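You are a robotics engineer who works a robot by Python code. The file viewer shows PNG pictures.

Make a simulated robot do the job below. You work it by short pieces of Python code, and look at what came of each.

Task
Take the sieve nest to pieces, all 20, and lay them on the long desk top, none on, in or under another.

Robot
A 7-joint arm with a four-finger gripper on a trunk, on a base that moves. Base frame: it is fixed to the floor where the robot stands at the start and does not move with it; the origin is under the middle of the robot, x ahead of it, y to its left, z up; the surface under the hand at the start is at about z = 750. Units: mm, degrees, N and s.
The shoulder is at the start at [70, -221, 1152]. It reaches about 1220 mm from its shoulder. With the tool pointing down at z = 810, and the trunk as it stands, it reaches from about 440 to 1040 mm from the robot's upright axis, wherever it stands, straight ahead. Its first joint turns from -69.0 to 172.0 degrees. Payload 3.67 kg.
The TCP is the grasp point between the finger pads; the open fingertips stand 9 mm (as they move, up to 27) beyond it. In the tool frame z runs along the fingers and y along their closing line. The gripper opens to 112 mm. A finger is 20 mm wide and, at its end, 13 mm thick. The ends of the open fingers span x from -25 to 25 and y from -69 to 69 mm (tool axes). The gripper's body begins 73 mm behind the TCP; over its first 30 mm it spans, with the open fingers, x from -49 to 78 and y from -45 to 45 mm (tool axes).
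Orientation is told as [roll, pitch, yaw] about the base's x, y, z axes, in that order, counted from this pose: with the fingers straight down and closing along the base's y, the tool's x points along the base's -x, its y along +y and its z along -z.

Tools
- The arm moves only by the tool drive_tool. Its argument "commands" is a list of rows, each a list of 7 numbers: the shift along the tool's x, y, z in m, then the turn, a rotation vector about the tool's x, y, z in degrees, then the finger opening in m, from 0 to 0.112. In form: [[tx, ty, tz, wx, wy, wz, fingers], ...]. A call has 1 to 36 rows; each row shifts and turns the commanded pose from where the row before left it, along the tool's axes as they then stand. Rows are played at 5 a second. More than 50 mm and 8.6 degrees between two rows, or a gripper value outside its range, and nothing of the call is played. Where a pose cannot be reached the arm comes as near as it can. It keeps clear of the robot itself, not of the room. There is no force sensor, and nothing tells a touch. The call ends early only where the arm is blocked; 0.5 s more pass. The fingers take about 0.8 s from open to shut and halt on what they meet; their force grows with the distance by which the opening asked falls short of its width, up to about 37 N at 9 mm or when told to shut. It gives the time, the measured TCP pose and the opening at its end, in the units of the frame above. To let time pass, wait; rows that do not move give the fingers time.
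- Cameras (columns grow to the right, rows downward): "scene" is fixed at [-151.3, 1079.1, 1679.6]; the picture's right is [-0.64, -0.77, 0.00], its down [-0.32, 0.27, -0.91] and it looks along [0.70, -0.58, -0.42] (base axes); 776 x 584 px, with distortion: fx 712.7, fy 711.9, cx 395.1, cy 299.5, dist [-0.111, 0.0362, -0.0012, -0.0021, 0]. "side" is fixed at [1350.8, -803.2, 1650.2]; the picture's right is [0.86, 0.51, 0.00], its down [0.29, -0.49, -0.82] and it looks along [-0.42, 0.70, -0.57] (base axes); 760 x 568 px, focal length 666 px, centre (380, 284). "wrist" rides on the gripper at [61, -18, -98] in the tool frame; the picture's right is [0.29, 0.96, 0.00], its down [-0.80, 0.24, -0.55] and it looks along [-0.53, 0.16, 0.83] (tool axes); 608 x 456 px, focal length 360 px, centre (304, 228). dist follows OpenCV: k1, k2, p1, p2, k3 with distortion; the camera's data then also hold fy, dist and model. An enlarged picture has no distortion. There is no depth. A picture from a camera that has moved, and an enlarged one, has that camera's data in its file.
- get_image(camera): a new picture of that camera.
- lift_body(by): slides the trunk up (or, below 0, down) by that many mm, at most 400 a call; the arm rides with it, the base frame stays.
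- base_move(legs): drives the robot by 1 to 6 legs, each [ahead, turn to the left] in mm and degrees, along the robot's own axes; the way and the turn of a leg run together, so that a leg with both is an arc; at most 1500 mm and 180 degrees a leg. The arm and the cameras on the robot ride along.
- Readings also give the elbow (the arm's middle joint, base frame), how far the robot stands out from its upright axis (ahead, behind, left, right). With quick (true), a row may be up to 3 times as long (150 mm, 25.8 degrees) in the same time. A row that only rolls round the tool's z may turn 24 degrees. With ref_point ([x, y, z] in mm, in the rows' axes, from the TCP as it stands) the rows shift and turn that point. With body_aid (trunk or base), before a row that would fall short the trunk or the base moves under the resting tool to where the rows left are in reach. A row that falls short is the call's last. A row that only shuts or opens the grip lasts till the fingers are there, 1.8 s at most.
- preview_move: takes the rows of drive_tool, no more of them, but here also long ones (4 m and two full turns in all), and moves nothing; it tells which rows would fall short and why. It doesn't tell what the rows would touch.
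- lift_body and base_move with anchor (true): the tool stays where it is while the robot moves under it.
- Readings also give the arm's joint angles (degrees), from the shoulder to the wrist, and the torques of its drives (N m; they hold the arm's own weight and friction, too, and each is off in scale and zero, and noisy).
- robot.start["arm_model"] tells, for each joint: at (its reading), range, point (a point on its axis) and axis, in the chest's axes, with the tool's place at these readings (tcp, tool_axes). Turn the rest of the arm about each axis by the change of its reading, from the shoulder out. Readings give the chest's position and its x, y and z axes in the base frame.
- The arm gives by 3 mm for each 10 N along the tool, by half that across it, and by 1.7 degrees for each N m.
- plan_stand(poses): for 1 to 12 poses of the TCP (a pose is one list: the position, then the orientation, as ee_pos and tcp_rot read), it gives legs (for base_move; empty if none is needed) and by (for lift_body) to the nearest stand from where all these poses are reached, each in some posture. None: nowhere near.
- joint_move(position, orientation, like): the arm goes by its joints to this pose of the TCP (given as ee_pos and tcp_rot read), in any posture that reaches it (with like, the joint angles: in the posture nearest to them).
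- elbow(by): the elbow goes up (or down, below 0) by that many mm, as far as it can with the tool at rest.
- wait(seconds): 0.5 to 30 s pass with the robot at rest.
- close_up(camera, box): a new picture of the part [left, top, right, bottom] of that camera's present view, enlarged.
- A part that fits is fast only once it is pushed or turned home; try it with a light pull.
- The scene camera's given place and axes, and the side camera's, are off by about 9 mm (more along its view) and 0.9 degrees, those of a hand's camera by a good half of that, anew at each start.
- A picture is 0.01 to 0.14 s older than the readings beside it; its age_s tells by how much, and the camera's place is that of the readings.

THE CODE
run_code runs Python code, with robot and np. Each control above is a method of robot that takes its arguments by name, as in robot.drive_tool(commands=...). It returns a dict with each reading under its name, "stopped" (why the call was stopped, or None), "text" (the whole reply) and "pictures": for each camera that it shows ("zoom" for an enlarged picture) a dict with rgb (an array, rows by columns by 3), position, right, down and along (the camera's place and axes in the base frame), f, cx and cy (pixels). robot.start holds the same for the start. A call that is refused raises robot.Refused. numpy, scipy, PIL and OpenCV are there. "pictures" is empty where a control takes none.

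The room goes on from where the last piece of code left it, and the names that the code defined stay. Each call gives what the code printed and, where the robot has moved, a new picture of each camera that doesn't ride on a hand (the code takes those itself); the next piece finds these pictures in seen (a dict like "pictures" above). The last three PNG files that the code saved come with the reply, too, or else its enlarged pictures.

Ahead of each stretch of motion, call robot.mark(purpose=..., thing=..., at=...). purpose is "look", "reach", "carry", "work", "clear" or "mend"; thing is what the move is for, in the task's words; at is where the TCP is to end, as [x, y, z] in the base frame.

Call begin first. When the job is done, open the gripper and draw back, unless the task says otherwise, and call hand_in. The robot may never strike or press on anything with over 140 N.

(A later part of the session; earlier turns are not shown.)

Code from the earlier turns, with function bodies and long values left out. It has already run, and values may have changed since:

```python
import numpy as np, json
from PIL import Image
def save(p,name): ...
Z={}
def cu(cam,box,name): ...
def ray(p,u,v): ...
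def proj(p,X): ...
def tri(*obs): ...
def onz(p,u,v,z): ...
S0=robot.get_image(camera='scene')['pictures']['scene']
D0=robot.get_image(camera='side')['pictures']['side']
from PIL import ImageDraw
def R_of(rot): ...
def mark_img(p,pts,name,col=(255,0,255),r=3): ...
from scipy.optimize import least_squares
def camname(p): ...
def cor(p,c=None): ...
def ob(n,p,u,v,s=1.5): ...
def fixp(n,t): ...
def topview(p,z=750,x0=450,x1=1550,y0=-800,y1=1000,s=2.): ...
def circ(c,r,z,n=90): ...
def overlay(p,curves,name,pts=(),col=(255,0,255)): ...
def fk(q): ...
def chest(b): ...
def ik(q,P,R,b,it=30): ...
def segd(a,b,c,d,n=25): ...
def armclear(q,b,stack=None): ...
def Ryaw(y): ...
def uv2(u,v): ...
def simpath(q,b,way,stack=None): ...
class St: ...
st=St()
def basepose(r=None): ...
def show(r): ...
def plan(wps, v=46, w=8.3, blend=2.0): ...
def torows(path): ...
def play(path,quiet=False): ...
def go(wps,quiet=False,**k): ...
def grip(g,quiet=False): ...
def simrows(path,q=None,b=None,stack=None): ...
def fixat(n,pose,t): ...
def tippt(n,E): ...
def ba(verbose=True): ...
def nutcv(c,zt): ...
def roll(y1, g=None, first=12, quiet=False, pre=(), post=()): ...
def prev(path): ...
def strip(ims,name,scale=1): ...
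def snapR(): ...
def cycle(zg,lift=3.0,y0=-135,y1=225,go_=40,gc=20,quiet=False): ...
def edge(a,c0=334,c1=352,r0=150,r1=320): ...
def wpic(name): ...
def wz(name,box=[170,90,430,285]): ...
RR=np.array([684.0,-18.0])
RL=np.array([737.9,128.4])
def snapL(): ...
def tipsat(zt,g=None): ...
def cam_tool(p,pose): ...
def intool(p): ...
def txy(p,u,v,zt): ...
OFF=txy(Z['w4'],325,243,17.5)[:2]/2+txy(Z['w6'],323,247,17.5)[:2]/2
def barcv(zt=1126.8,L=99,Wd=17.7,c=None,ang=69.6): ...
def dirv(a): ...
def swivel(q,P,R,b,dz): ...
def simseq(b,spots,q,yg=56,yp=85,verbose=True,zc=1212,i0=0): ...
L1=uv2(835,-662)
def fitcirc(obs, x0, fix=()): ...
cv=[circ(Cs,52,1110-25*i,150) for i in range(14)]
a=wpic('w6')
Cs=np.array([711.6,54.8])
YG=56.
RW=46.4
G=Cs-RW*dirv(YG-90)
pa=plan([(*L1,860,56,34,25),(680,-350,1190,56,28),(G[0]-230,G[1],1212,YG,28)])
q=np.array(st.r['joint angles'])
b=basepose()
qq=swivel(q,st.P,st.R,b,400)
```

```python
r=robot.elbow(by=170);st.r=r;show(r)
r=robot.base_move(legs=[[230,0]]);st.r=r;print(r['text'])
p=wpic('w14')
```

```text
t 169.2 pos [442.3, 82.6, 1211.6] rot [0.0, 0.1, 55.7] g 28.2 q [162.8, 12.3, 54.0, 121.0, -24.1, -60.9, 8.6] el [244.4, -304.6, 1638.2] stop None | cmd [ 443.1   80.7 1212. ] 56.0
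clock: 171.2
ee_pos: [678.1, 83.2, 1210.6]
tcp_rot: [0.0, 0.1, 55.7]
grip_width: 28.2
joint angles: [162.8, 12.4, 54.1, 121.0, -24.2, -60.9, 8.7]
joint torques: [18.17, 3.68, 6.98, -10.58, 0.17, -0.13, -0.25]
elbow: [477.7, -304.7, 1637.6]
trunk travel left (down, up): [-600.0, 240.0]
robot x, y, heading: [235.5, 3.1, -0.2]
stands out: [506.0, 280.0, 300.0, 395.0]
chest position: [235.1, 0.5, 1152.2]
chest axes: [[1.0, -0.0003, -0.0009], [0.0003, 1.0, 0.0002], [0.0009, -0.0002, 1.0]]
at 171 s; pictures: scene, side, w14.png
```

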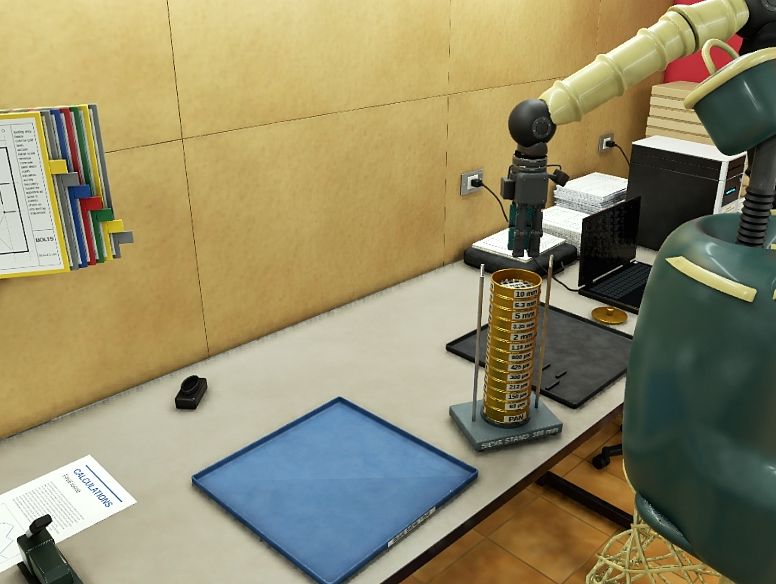

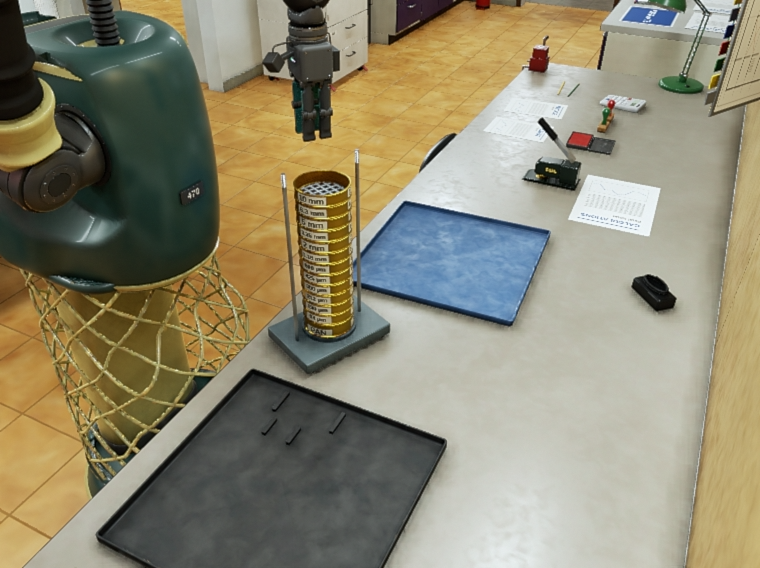

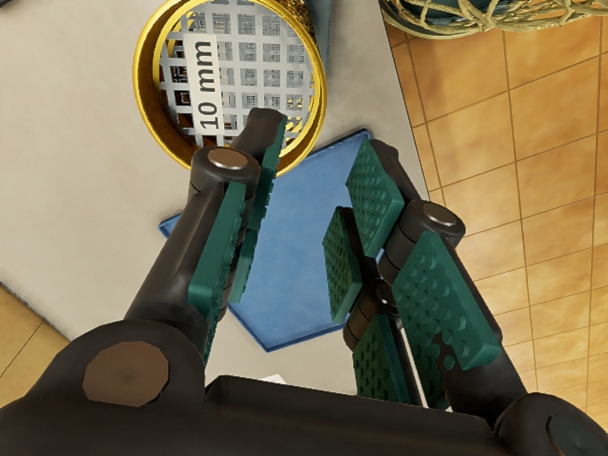

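```python
st.P=np.array([678.2,82.4,1211.2]);st.yaw=55.85;st.R=Ryaw(st.yaw)
p=Z['w14'];overlay(p,[circ(Cs,52,1110,200)],'a')
pa=plan([(*G,1160,YG,28,30),(*G,1122,YG,28,20)]);print(prev(pa),simrows(pa))
play(pa)
def tcirc(c,r,zt,n=200):
    t=np.linspace(0,2*np.pi,n);return np.stack([c[0]+OFF[0]+r*np.cos(t),c[1]+OFF[1]+r*np.sin(t),np.full(n,zt)],1)
def toverlay(p,curves,name):
    q=intool(p);im=Image.fromarray(p['rgb']).copy();d=ImageDraw.Draw(im)
    for c in curves:
        for u,v in proj(q,c): d.point([u,v],fill=(255,0,255))
    im.save(name+'.png')
p=wpic('w15');p=wz('w15z',[40,20,420,305]);toverlay(p,[tcirc((0,-RW),52,12.5),tcirc((0,-RW),48,11)],'b');cu('scene',[465,215,585,315],'c');None
```

```text
every row is in reach (array([159.5,   8.5,  51. , 127. , -28.1, -49.6,  11.3]), 49, np.float64(0.0))
t 172.9 pos [671.7, 81.3, 1120.3] rot [0.0, 0.2, 55.7] g 28.2 q [155.0, 11.6, 55.1, 126.9, -34.5, -52.8, 18.0] el [540.9, -295.2, 1608.2] stop None | cmd [ 673.1   80.7 1122. ] 56.0
at 173 s; pictures: scene, side, w15z.png, b.png, c.png
```

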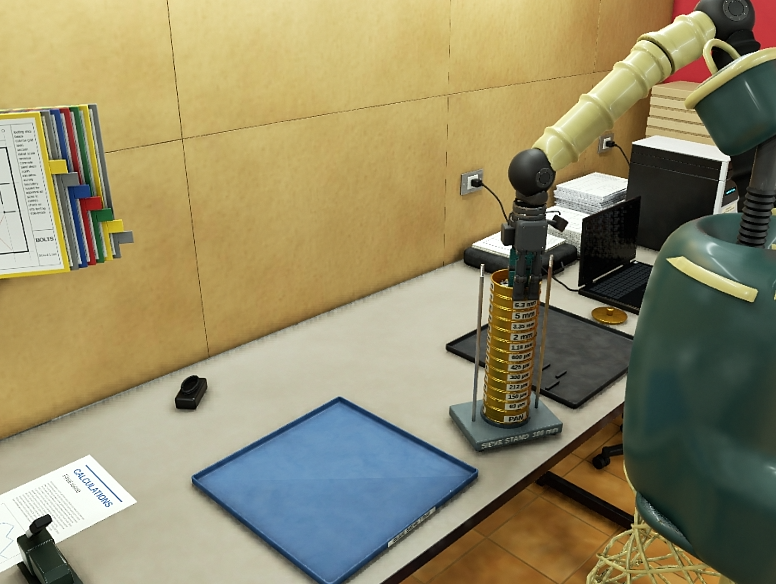

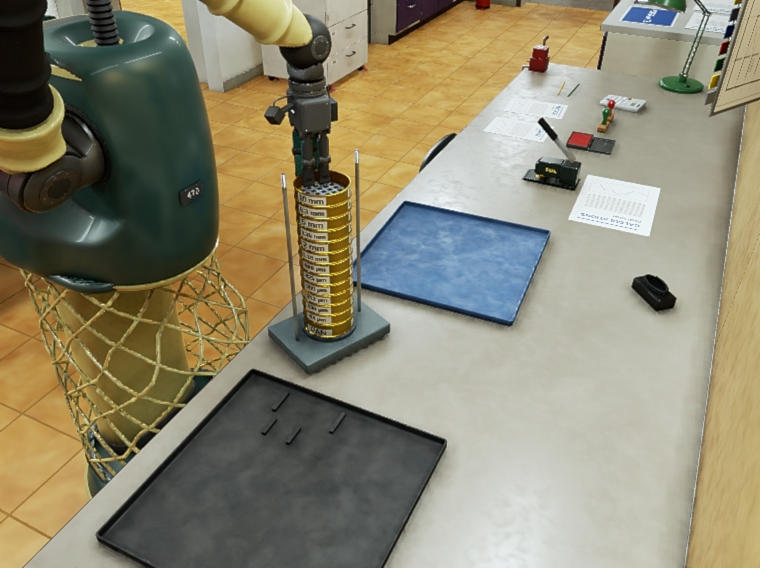

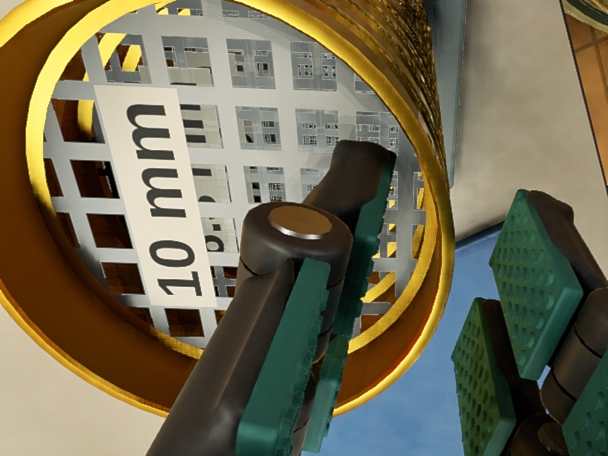

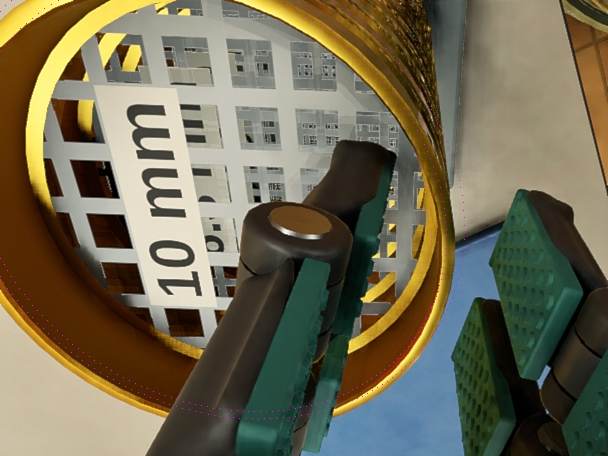

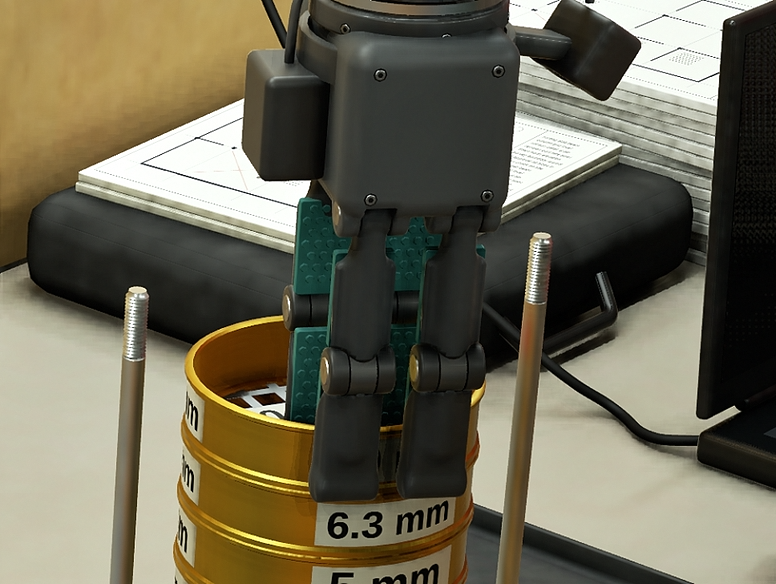

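```python
def tfit(p,pts,x0,fix=()):
    q=intool(p)
    def res(x):
        r=[]
        for u,v in pts:
            o,d=ray(q,u,v);X=o+d*(x[2]-o[2])/d[2];r.append(np.linalg.norm(X[:2]-OFF-x[:2])-x[3])
        return r+[(x[i]-x0[i])*5 for i in fix]
    s=least_squares(res,x0);return s.x.round(1),np.abs(s.fun).max().round(1)
pts=[(455,250),(441,322),(400,378),(350,409),(150,411),(60,364),(0,305),(437,165),(395,93),(330,30),(0,20)]
p=Z['w15z']
print(tfit(p,pts,[0,-46,11.5,52],fix=(3,)),tfit(p,pts,[0,-46,11.5,52],fix=(2,3)))
overlay(Z['c'],[circ(Cs,52,1110,200)],'c',pts=tipsat(26.5))
overlay(cu('side',[262,130,382,215],'b'),[circ(Cs,52,1110,200)],'b',pts=tipsat(26.5))
save(Z['w15'],'a.png')
```

```text
(array([ -3.4, -47.7,  11. ,  52. ]), np.float64(0.5)) (array([ -3.7, -47.8,  11.5,  52.1]), np.float64(0.5))
at 173 s; pictures: c.png, b.png, a.png
```

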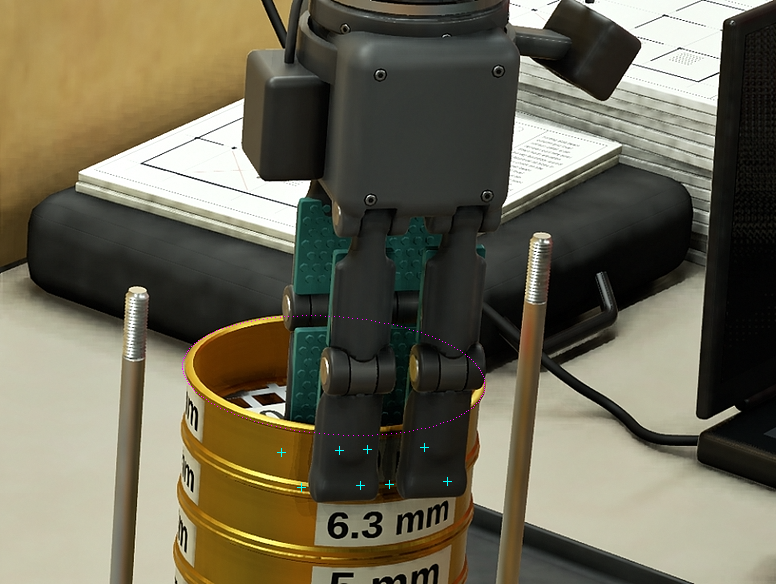

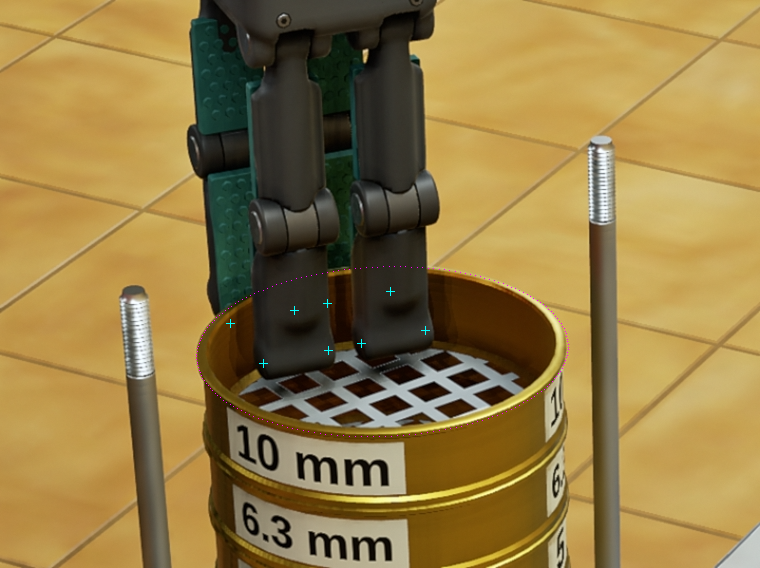

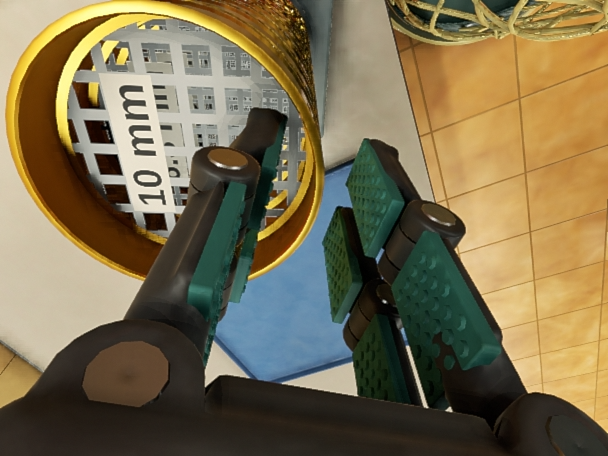

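```python
G=np.array([675.7,82.3])
play([[*G,1122.5,YG,28],[*G,1122.5,YG,28],[*G,1122.5,YG,2]])
wz('w16',[40,20,420,305])
S1=uv2(1233,-424)
robot.mark(purpose='carry',thing='10 mm sieve',at=[*(S1-RW*dirv(-5)).round(),795])
go([(*G,1137,YG,2,7),(*G,1160,YG,2,16)])
wz('w17',[40,20,420,305]);cu('scene',[465,215,585,315],'c');cu('side',[262,130,382,215],'b');save(Z['w17'],'a.png')
```

```text
t 173.8 pos [674.0, 82.1, 1122.4] rot [0.2, 0.0, 55.7] g 10.0 q [154.8, 11.5, 55.1, 126.5, -34.5, -52.8, 17.8] el [542.0, -296.3, 1608.6] stop None | cmd [ 675.7   82.3 1122.5] 56.0
t 175.5 pos [672.8, 82.5, 1159.0] rot [0.3, 0.1, 55.6] g 10.0 q [156.5, 13.3, 56.6, 124.4, -31.9, -57.4, 16.1] el [523.3, -311.8, 1613.4] stop None | cmd [ 675.7   82.3 1160. ] 56.0
at 175 s; pictures: scene, side, c.png, b.png, a.png
```

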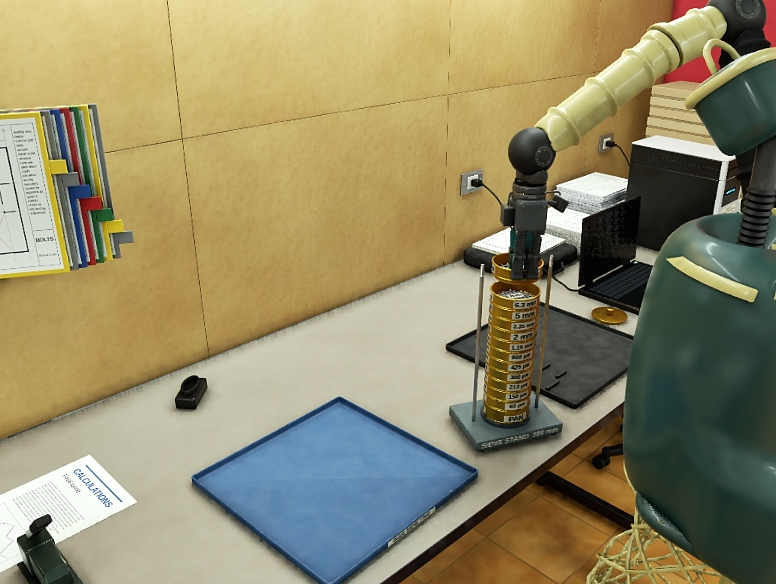

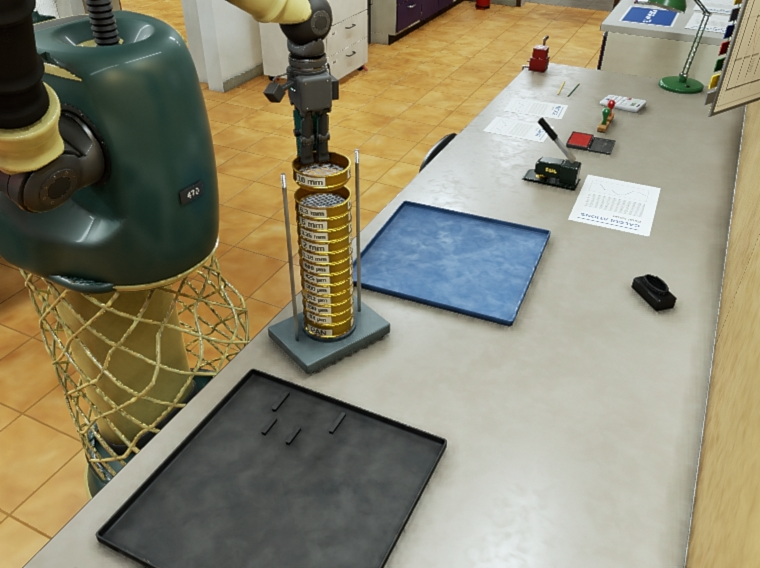

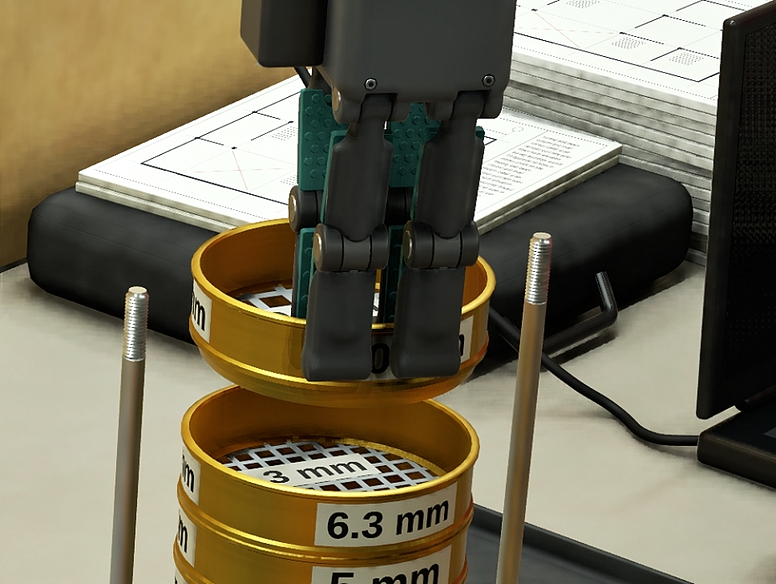

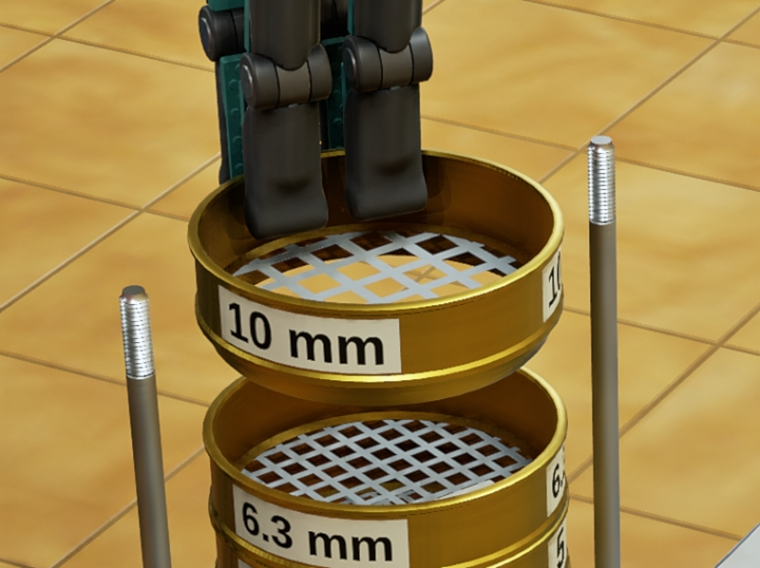

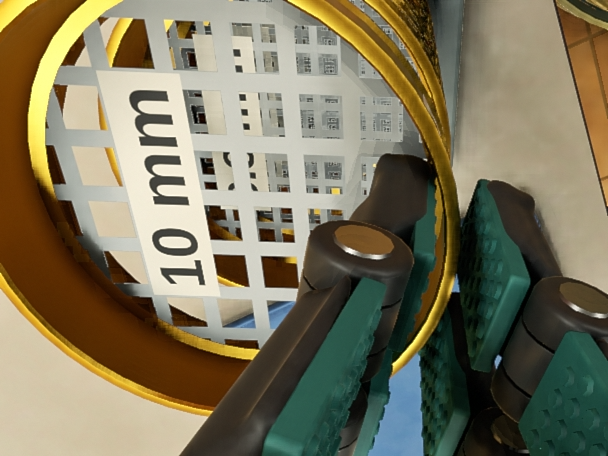

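```python
def fit3(obs,x0,r):
    def res(x):
        n=np.array([x[3],x[4],1]);n=n/np.linalg.norm(n);out=[]
        for p,u,v in obs:
            o,d=ray(cor(p),u,v);X=o+d*((x[:3]-o)@n)/(d@n);out.append(np.linalg.norm(X-x[:3])-r)
        return out
    s=least_squares(res,np.r_[x0,0,0]);return s.x[:3].round(1),np.degrees(s.x[3:]).round(1),np.abs(s.fun).max().round(1)
a,b=Z['c'],Z['b']
print(fit3([(a,191,265),(a,215,236),(a,280,219),(a,496,282),(a,480,257),(b,188,238),(b,230,180),(b,440,152),(b,520,175),(b,566,233)],[711,55,1148],52))
print('next rim',fit3([(a,181,431),(a,200,402),(a,480,447),(a,450,408),(b,203,430),(b,230,386),(b,567,428),(b,540,381)],[711,55,1086],52))
cv=[circ((710,55),52,1147,200),circ((710,55),52,1124.5,200),circ((710,55),47,1113,200)]
overlay(a,cv,'c');overlay(b,cv,'b')
print(tfit(Z['w17'],[(460,230),(446,305),(395,372),(200,414),(100,382),(0,285),(440,140),(400,75),(345,15)],[0,-46,11.5,52],fix=(3,)))
```

```text
(array([ 712. ,   53.9, 1147.8]), array([0.3, 0.4]), np.float64(0.6))
next rim (array([ 712.1,   53.2, 1085.8]), array([ 1.2, -0.2]), np.float64(0.5))
(array([ -0.2, -47.6,  11.7,  52. ]), np.float64(1.3))
at 175 s; pictures: c.png, b.png
```

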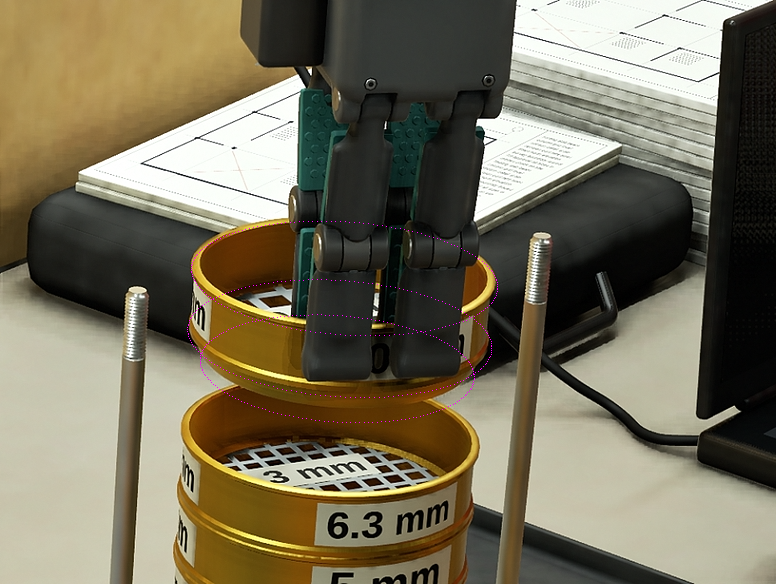

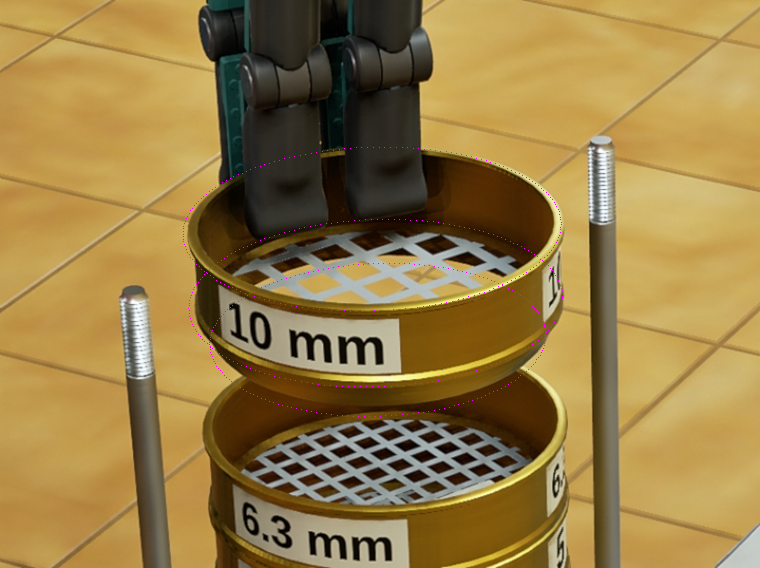

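```python
RW=47.4;G=np.array([675.0,82.6]);ZC=1212
def handclear(path,held=False):
    # least gap between hand parts (and a held sieve) and the rods
    best=1e9
    pts=[(61,-18,-98,24),(-36,0,-98,24),(0,0,-100,47),(0,0,-150,40),(15,25,-25,18),(-15,25,-25,18),(15,-25,-25,18),(-15,-25,-25,18),(15,18,15,15),(-15,18,15,15),(15,-18,15,15),(-15,-18,15,15)]
    if held: pts+=[(50*np.cos(t),-RW+50*np.sin(t),z,3) for t in np.arange(0,6.28,.3) for z in(12,41)]
    A=np.array(pts,float);full=np.r_[[np.r_[st.P,st.yaw,st.g]],path]
    for a,b in zip(full[:-1],full[1:]):
        for t in(.33,.66,1):
            p=a+(b-a)*t;X=p[:3]+A[:,:3]@Ryaw(p[3]).T
            for k in(RL,RR):
                d=np.hypot(np.linalg.norm(X[:,:2]-k,axis=1),np.maximum(X[:,2]-1152,0))-A[:,3]-4;best=min(best,d.min())
    return round(best)
def check(pa,held=False,stack=None,lim=12):
    s=simrows(pa,stack=stack);h=handclear(pa,held);t=prev(pa[:36])
    print(len(pa),'rows; arm gap',s[1],'hand gap',h,'end q',s[0].round().astype(int),t)
    assert s[1]>=lim and h>=12 and t.startswith('every'),'check failed'
def carry(uv,yp=85,zp=793.5,stack=None,name=''):
    c=uv2(*uv);s=c-RW*dirv(yp-90);M=G+(s-G)/np.linalg.norm(s-G)*min(170,np.linalg.norm(s-G)*.8)
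    pa=plan([(*st.P[:2],ZC+6,YG,2),(*M,ZC,YG+3,2),(*s,zp+80,yp,2),(*s,zp+18,yp,2,32),(*s,zp,yp,2,11)])
    check(pa,True,stack);play(pa);return s
carry((1233,-424),stack=1087)
a=wpic('w6')
robot.mark(purpose='clear',thing='10 mm sieve',at=[*st.P[:2].round(),850])
grip(26)
b=wpic('w7');cu('scene',[400,200,560,350],'c');None
```

```text
24 rows; arm gap 83 hand gap 21 end q [ 99  24  44  52 -55 -64 -68] every row is in reach
t 180.4 pos [1214.8, -312.4, 792.0] rot [0.0, -0.1, 84.8] g 9.7 q [99.9, 24.3, 43.6, 53.5, -54.4, -63.8, -67.9] el [785.7, -409.9, 1206.6] stop None | cmd [1218.  -310.8  793.5] 85.0
t 181.3 pos [1214.7, -313.6, 791.1] rot [0.0, -0.1, 84.8] g 26.0 q [99.8, 24.3, 43.6, 53.5, -54.4, -63.7, -67.9] el [785.8, -411.6, 1205.5] stop None | cmd [1218.  -310.8  793.5] 85.0
at 181 s; pictures: scene, side, w6.png, w7.png, c.png
```

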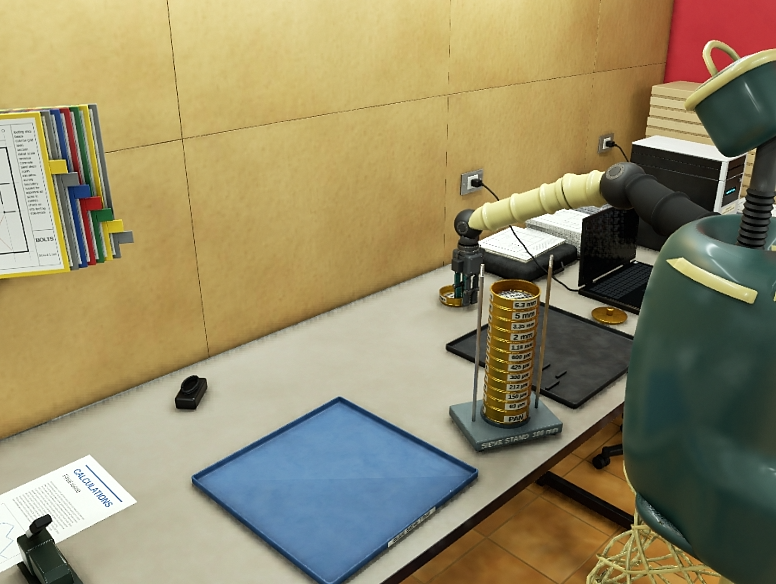

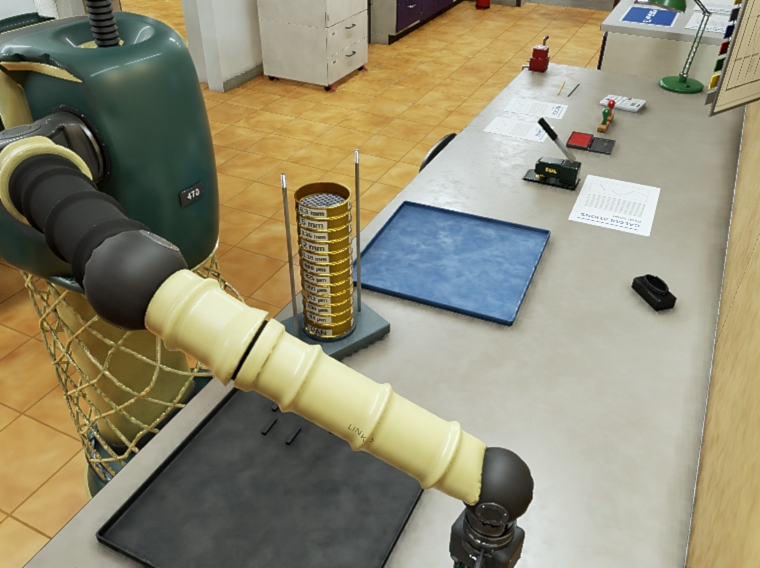

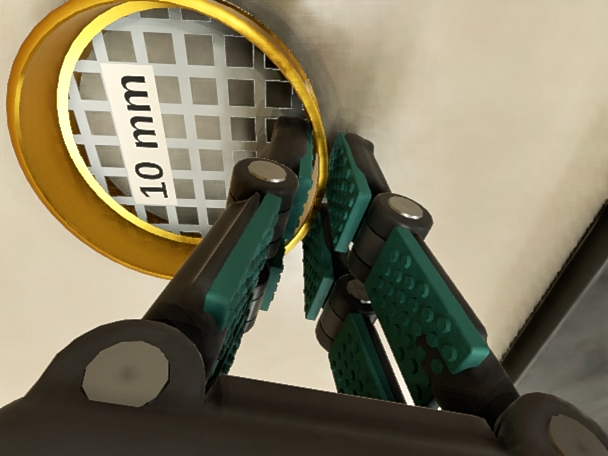

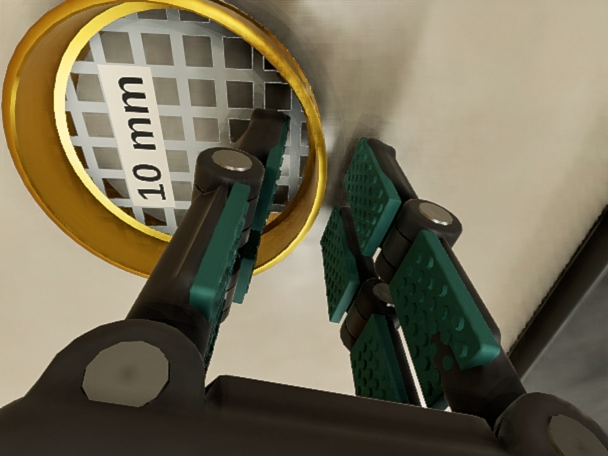

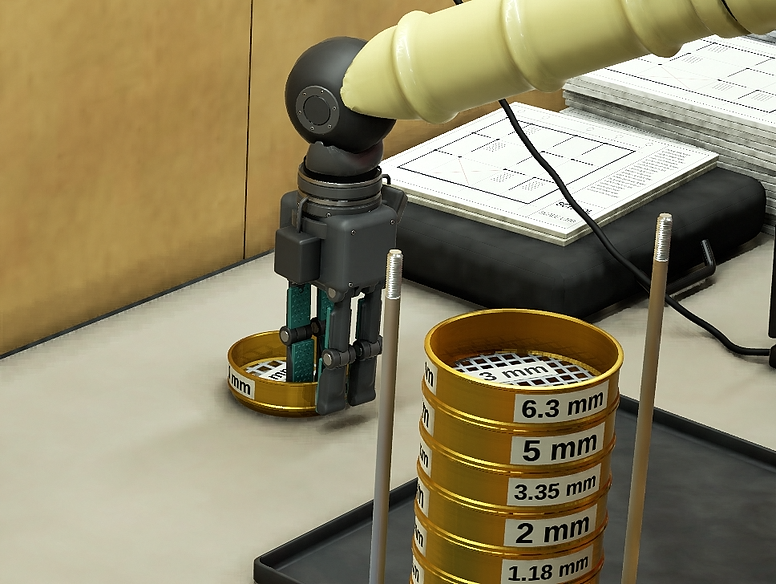

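```python
from scipy.ndimage import map_coordinates
def rimfit(p,zt=11.3,c0=(0,-47.4),name=None):
    q=intool(p);im=p['rgb'].astype(float);gold=(im[...,0]-im[...,2])/(im[...,0]+20);pts=[]
    for t in np.radians(np.arange(95,300,3)):
        rr=np.arange(45,60,.2);X=np.stack([c0[0]+OFF[0]+rr*np.cos(t),c0[1]+OFF[1]+rr*np.sin(t),np.full(len(rr),zt)],1);uv=proj(q,X)
        if uv.min()<1 or uv[:,0].max()>606 or uv[:,1].max()>454: continue
        g=map_coordinates(gold,uv[:,::-1].T,order=1);r_=map_coordinates(im[...,0],uv[:,::-1].T,order=1)
        m=(g>.42)&(r_>70)
        if m[-8:].any() or m.sum()<8: continue
        k=np.nonzero(m)[0][-1]
        if m[max(0,k-7):k+1].all(): pts.append(uv[k])
    def res(x):
        r=[]
        for u,v in pts:
            o,d=ray(q,u,v);X=o+d*(x[2]-o[2])/d[2];r.append(np.linalg.norm(X[:2]-OFF-x[:2])-52)
        return np.r_[r,(x[2]-zt)*.7]
    s=least_squares(res,[*c0,zt],loss='soft_l1',f_scale=.4)
    if name: toverlay(p,[tcirc(s.x[:2],52,s.x[2],300)],name)
    return s.x.round(1),len(pts),np.median(np.abs(s.fun)).round(2)
print(rimfit(Z['w15']),rimfit(Z['w7']))
NAMES=['10 mm sieve','6.3 mm sieve','5 mm sieve','3.35 mm sieve','2 mm sieve','1.18 mm sieve','600 um sieve','425 um sieve','300 um sieve','212 um sieve','150 um sieve','63 um sieve','pan']
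def zgrip(i): return 1122.5-25*i
def approach(i):
    s=st.P[:2].copy();M=G+(s-G)/np.linalg.norm(s-G)*min(150,np.linalg.norm(s-G)*.8);z=zgrip(i)
    robot.mark(purpose='reach',thing=NAMES[i],at=[*G.round(),z])
    return plan([(*s,st.P[2]+55,st.yaw,26,28),(*M,ZC-8,YG+3,28),(*G,ZC,YG,28),(*G,z+35,YG,28),(*G,z,YG,28,18)])
pa=approach(1);check(pa,False,1087);play(pa)
print(rimfit(wpic('w18'),name='a'))
```

```text
(array([ -3.5, -48.1,  11.5]), 38, np.float64(0.07)) (array([ -0.9, -48. ,  11. ]), 37, np.float64(0.04))
25 rows; arm gap 28 hand gap 35 end q [154  10  54 128 -36 -50  18] every row is in reach
t 187.1 pos [672.8, 81.7, 1096.6] rot [0.0, 0.2, 55.8] g 27.3 q [153.7, 10.1, 53.9, 127.8, -36.2, -49.8, 19.1] el [556.3, -281.1, 1608.2] stop None | cmd [ 675.    82.6 1097.5] 56.0
(array([ -1.8, -47.7,  11.3]), 37, np.float64(0.07))
at 187 s; pictures: scene, side, w18.png, a.png
```

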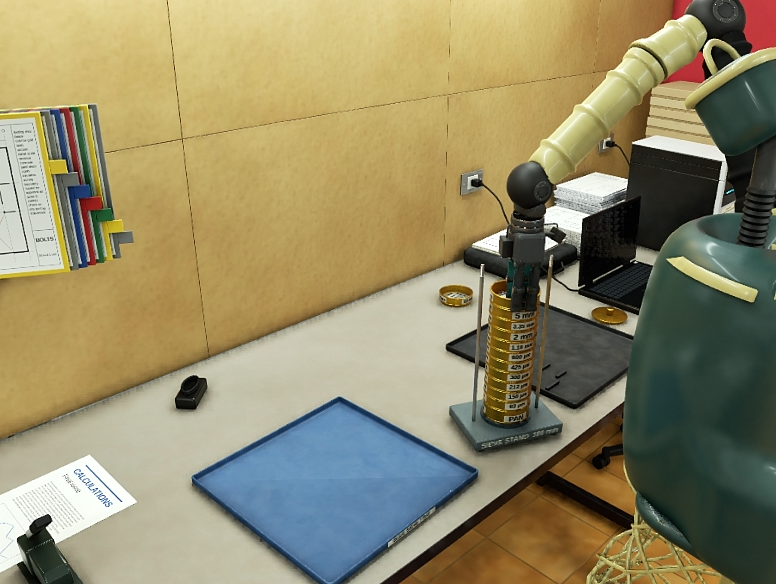

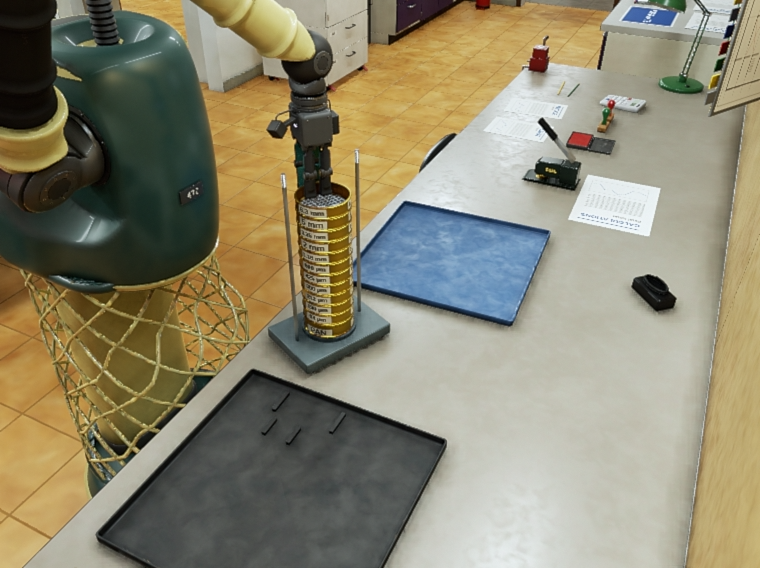

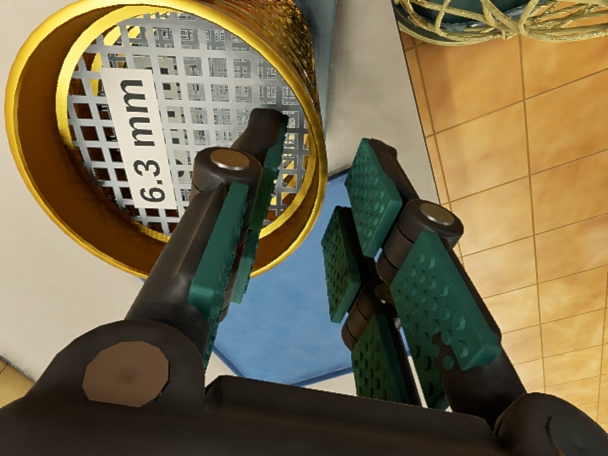

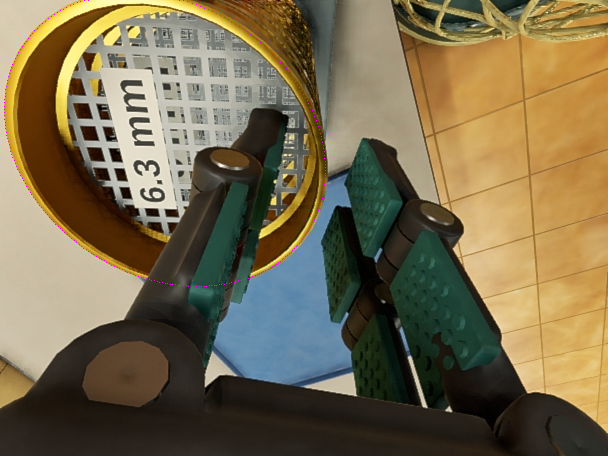

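```python
REF=np.array([-0.5,-47.8])
def stackviews(i):
    z=zgrip(i)-5
    u,v=proj(cor(D0),[*Cs,z])[0];a=robot.close_up(camera='side',box=[u-75,v-62,u+75,v+50])['pictures']['zoom']
    u,v=proj(cor(S0),[*Cs,z])[0];b=robot.close_up(camera='scene',box=[u-75,v-62,u+75,v+50])['pictures']['zoom']
    Z['sv']=(a,b);strip([a['rgb'][:560,80:680],b['rgb'][:560,88:688]],'stack')
def pick(i,spot):
    global G
    p=robot.get_image(camera='wrist')['pictures']['wrist'];Z['pk']=p
    x,n,e=rimfit(p);print('rim',x,n,e);d=x[:2]-REF
    assert n>=15 and e<.3 and np.abs(d).max()<5 and abs(x[2]-11.3)<2.5,'rim fit doubtful'
    rows=[];P=st.P.copy()
    if abs(d[0])>1.5 or abs(d[1])>.9:
        P[:2]+=(st.R@np.r_[d,0])[:2];rows.append([*P,YG,28])
    G=st.P[:2]+(st.R@np.r_[d,0])[:2]*.8
    play(rows+[[*P,YG,2]])
    assert 8<st.r['grip_width']<12.5
    robot.mark(purpose='carry',thing=NAMES[i],at=[*(uv2(*spot)-RW*dirv(-5)).round(),793])
    go([(*P[:2],P[2]+11,YG,2,8),(*P[:2],P[2]+36,YG,2,20)])
    stackviews(i)
SPOTS=[(1233,-424),(1233,-300),(1233,-176),(1233,-52),(1120,-362),(1120,-238),(1120,-114),(1120,10),(1120,134),(1007,-52),(1007,72),(885,-52),(885,72)]
pick(1,SPOTS[1])
```

```text
rim [ -1.8 -47.7  11.3] 37 0.07
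t 187.7 pos [673.2, 81.2, 1096.5] rot [0.1, 0.1, 55.9] g 9.7 q [153.6, 10.2, 53.9, 127.8, -36.3, -49.8, 19.0] el [551.4, -282.1, 1606.2] stop None | cmd [ 675.    82.6 1097.5] 56.0
t 189.1 pos [672.5, 81.9, 1131.8] rot [0.1, 0.1, 55.8] g 9.7 q [154.9, 12.4, 55.9, 126.1, -34.4, -54.4, 17.9] el [537.8, -304.7, 1608.4] stop None | cmd [ 675.    82.6 1133.5] 56.0
at 189 s; pictures: scene, side, stack.png
```

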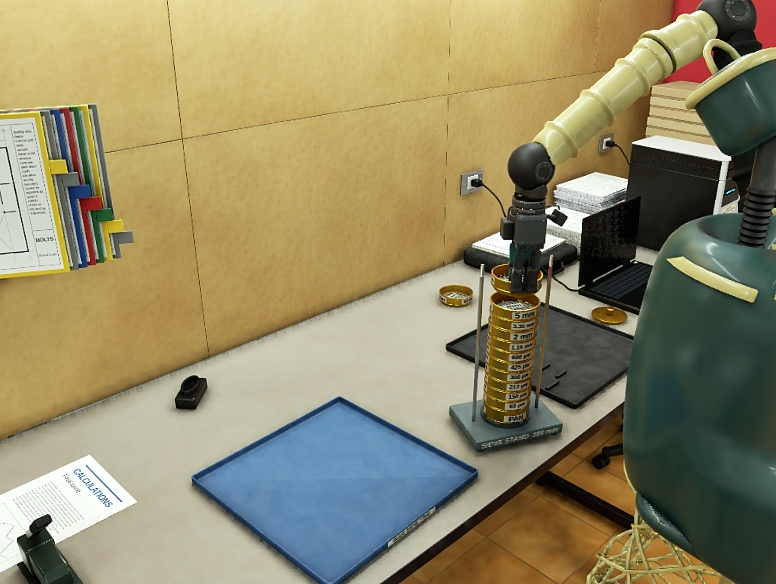

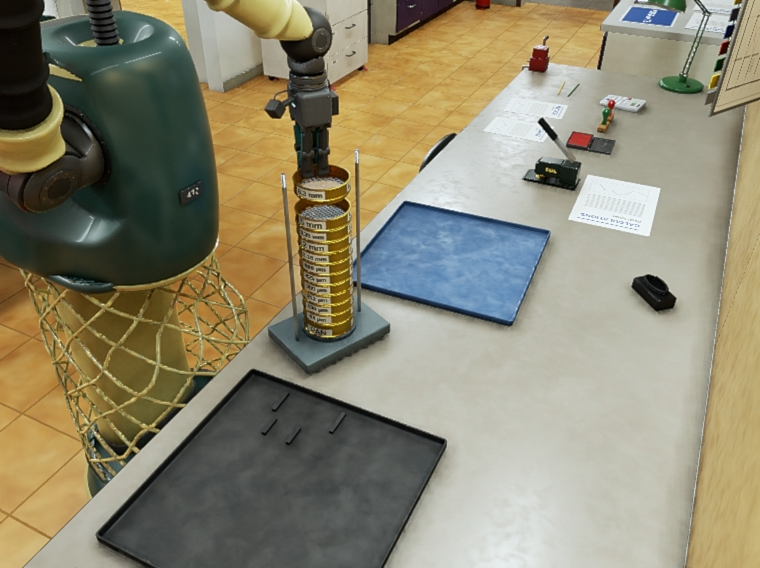

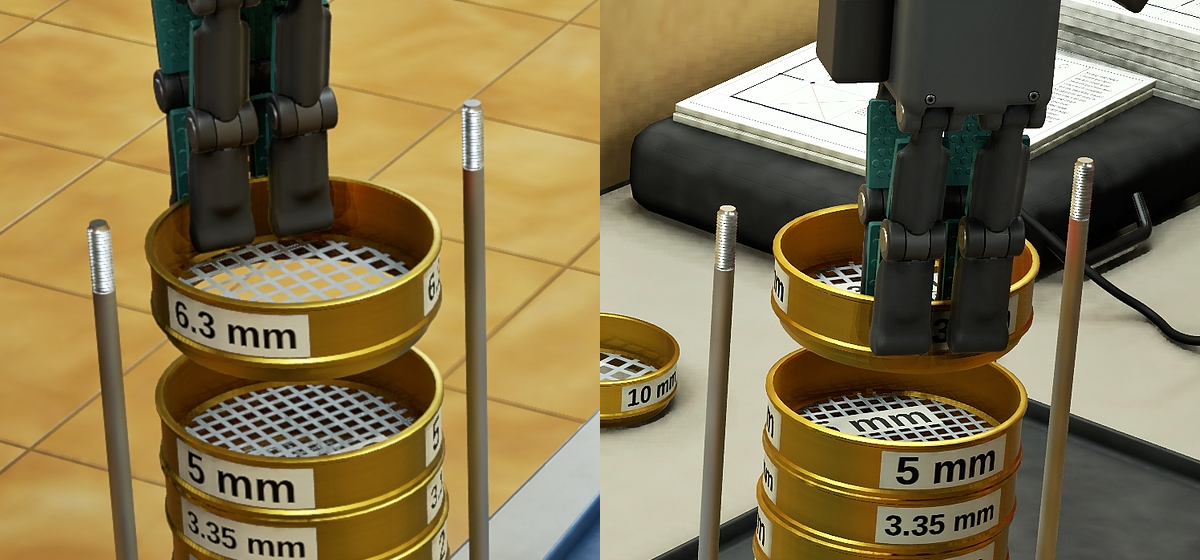

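```python
SPOTS=[(1235,-424),(1235,-300),(1235,-176),(1235,-52),(1130,-362),(1130,-238),(1130,-114),(1130,10),(1130,134),(1020,-52),(1020,72),(895,-52),(895,72)]
def place(i,zp=793.5,yp=85):
    carry(SPOTS[i],yp=yp,zp=zp,stack=1112-25*(i+1) if i<12 else None)
    a=robot.get_image(camera='wrist')['pictures']['wrist']
    assert 8<st.r['grip_width']<12.5
    robot.mark(purpose='clear',thing=NAMES[i],at=[*st.P[:2].round(),850])
    grip(23)
    b=robot.get_image(camera='wrist')['pictures']['wrist'];strip([a['rgb'],b['rgb']],'placed')
    try: print('held',rimfit(a)[0],'released',rimfit(b)[0])
    except Exception as e: print(e)
def approach(i):
    s=st.P[:2].copy();M=G+(s-G)/np.linalg.norm(s-G)*min(150,np.linalg.norm(s-G)*.8);z=zgrip(i)
    robot.mark(purpose='reach',thing=NAMES[i],at=[*G.round(),z])
    pa=plan([(*s,st.P[2]+55,st.yaw,23,28),(*M,ZC-8,YG+3,28),(*G,ZC,YG,28),(*G,z+35,YG,28),(*G,z,YG,28,18)])
    check(pa,False,None);play(pa)
place(1);approach(2);pick(2,SPOTS[2])
```

```text
23 rows; arm gap 63 hand gap 20 end q [100  18  45  56 -56 -63 -59] every row is in reach
t 194.0 pos [1206.7, -188.2, 790.8] rot [0.0, 0.0, 84.8] g 9.7 q [100.2, 17.9, 45.1, 56.8, -55.8, -62.9, -58.3] el [805.7, -356.4, 1214.7] stop None | cmd [1209.2 -187.1  793.5] 85.0
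t 194.6 pos [1206.8, -188.3, 790.3] rot [0.1, 0.0, 84.8] g 23.5 q [100.1, 17.8, 45.1, 56.7, -55.8, -62.9, -58.4] el [805.7, -356.4, 1214.7] stop None | cmd [1209.2 -187.1  793.5] 85.0
held [ -1.5 -47.9  11.3] released [ -1.3 -47.6  10.6]
24 rows; arm gap 26 hand gap 21 end q [152   9  53 128 -39 -48  21] every row is in reach
t 199.7 pos [674.3, 82.9, 1071.0] rot [0.0, 0.2, 56.1] g 27.5 q [152.2, 8.6, 52.7, 128.6, -38.0, -46.9, 19.9] el [561.8, -271.9, 1599.4] stop None | cmd [ 675.5   83.5 1072.5] 56.0
rim [  0.8 -47.3   9.2] 37 0.09
t 200.7 pos [674.7, 82.9, 1070.1] rot [0.0, 0.1, 56.1] g 10.3 q [152.2, 8.6, 52.7, 128.6, -38.1, -46.9, 19.9] el [561.8, -271.9, 1599.4] stop None | cmd [ 675.5   83.5 1072.5] 56.0
t 202.3 pos [674.5, 82.2, 1106.8] rot [0.1, 0.2, 56.1] g 10.3 q [153.6, 10.9, 54.7, 127.1, -36.0, -51.5, 18.6] el [554.2, -290.5, 1602.9] stop None | cmd [ 675.5   83.5 1108.5] 56.0
at 202 s; pictures: scene, side, placed.png, stack.png
```

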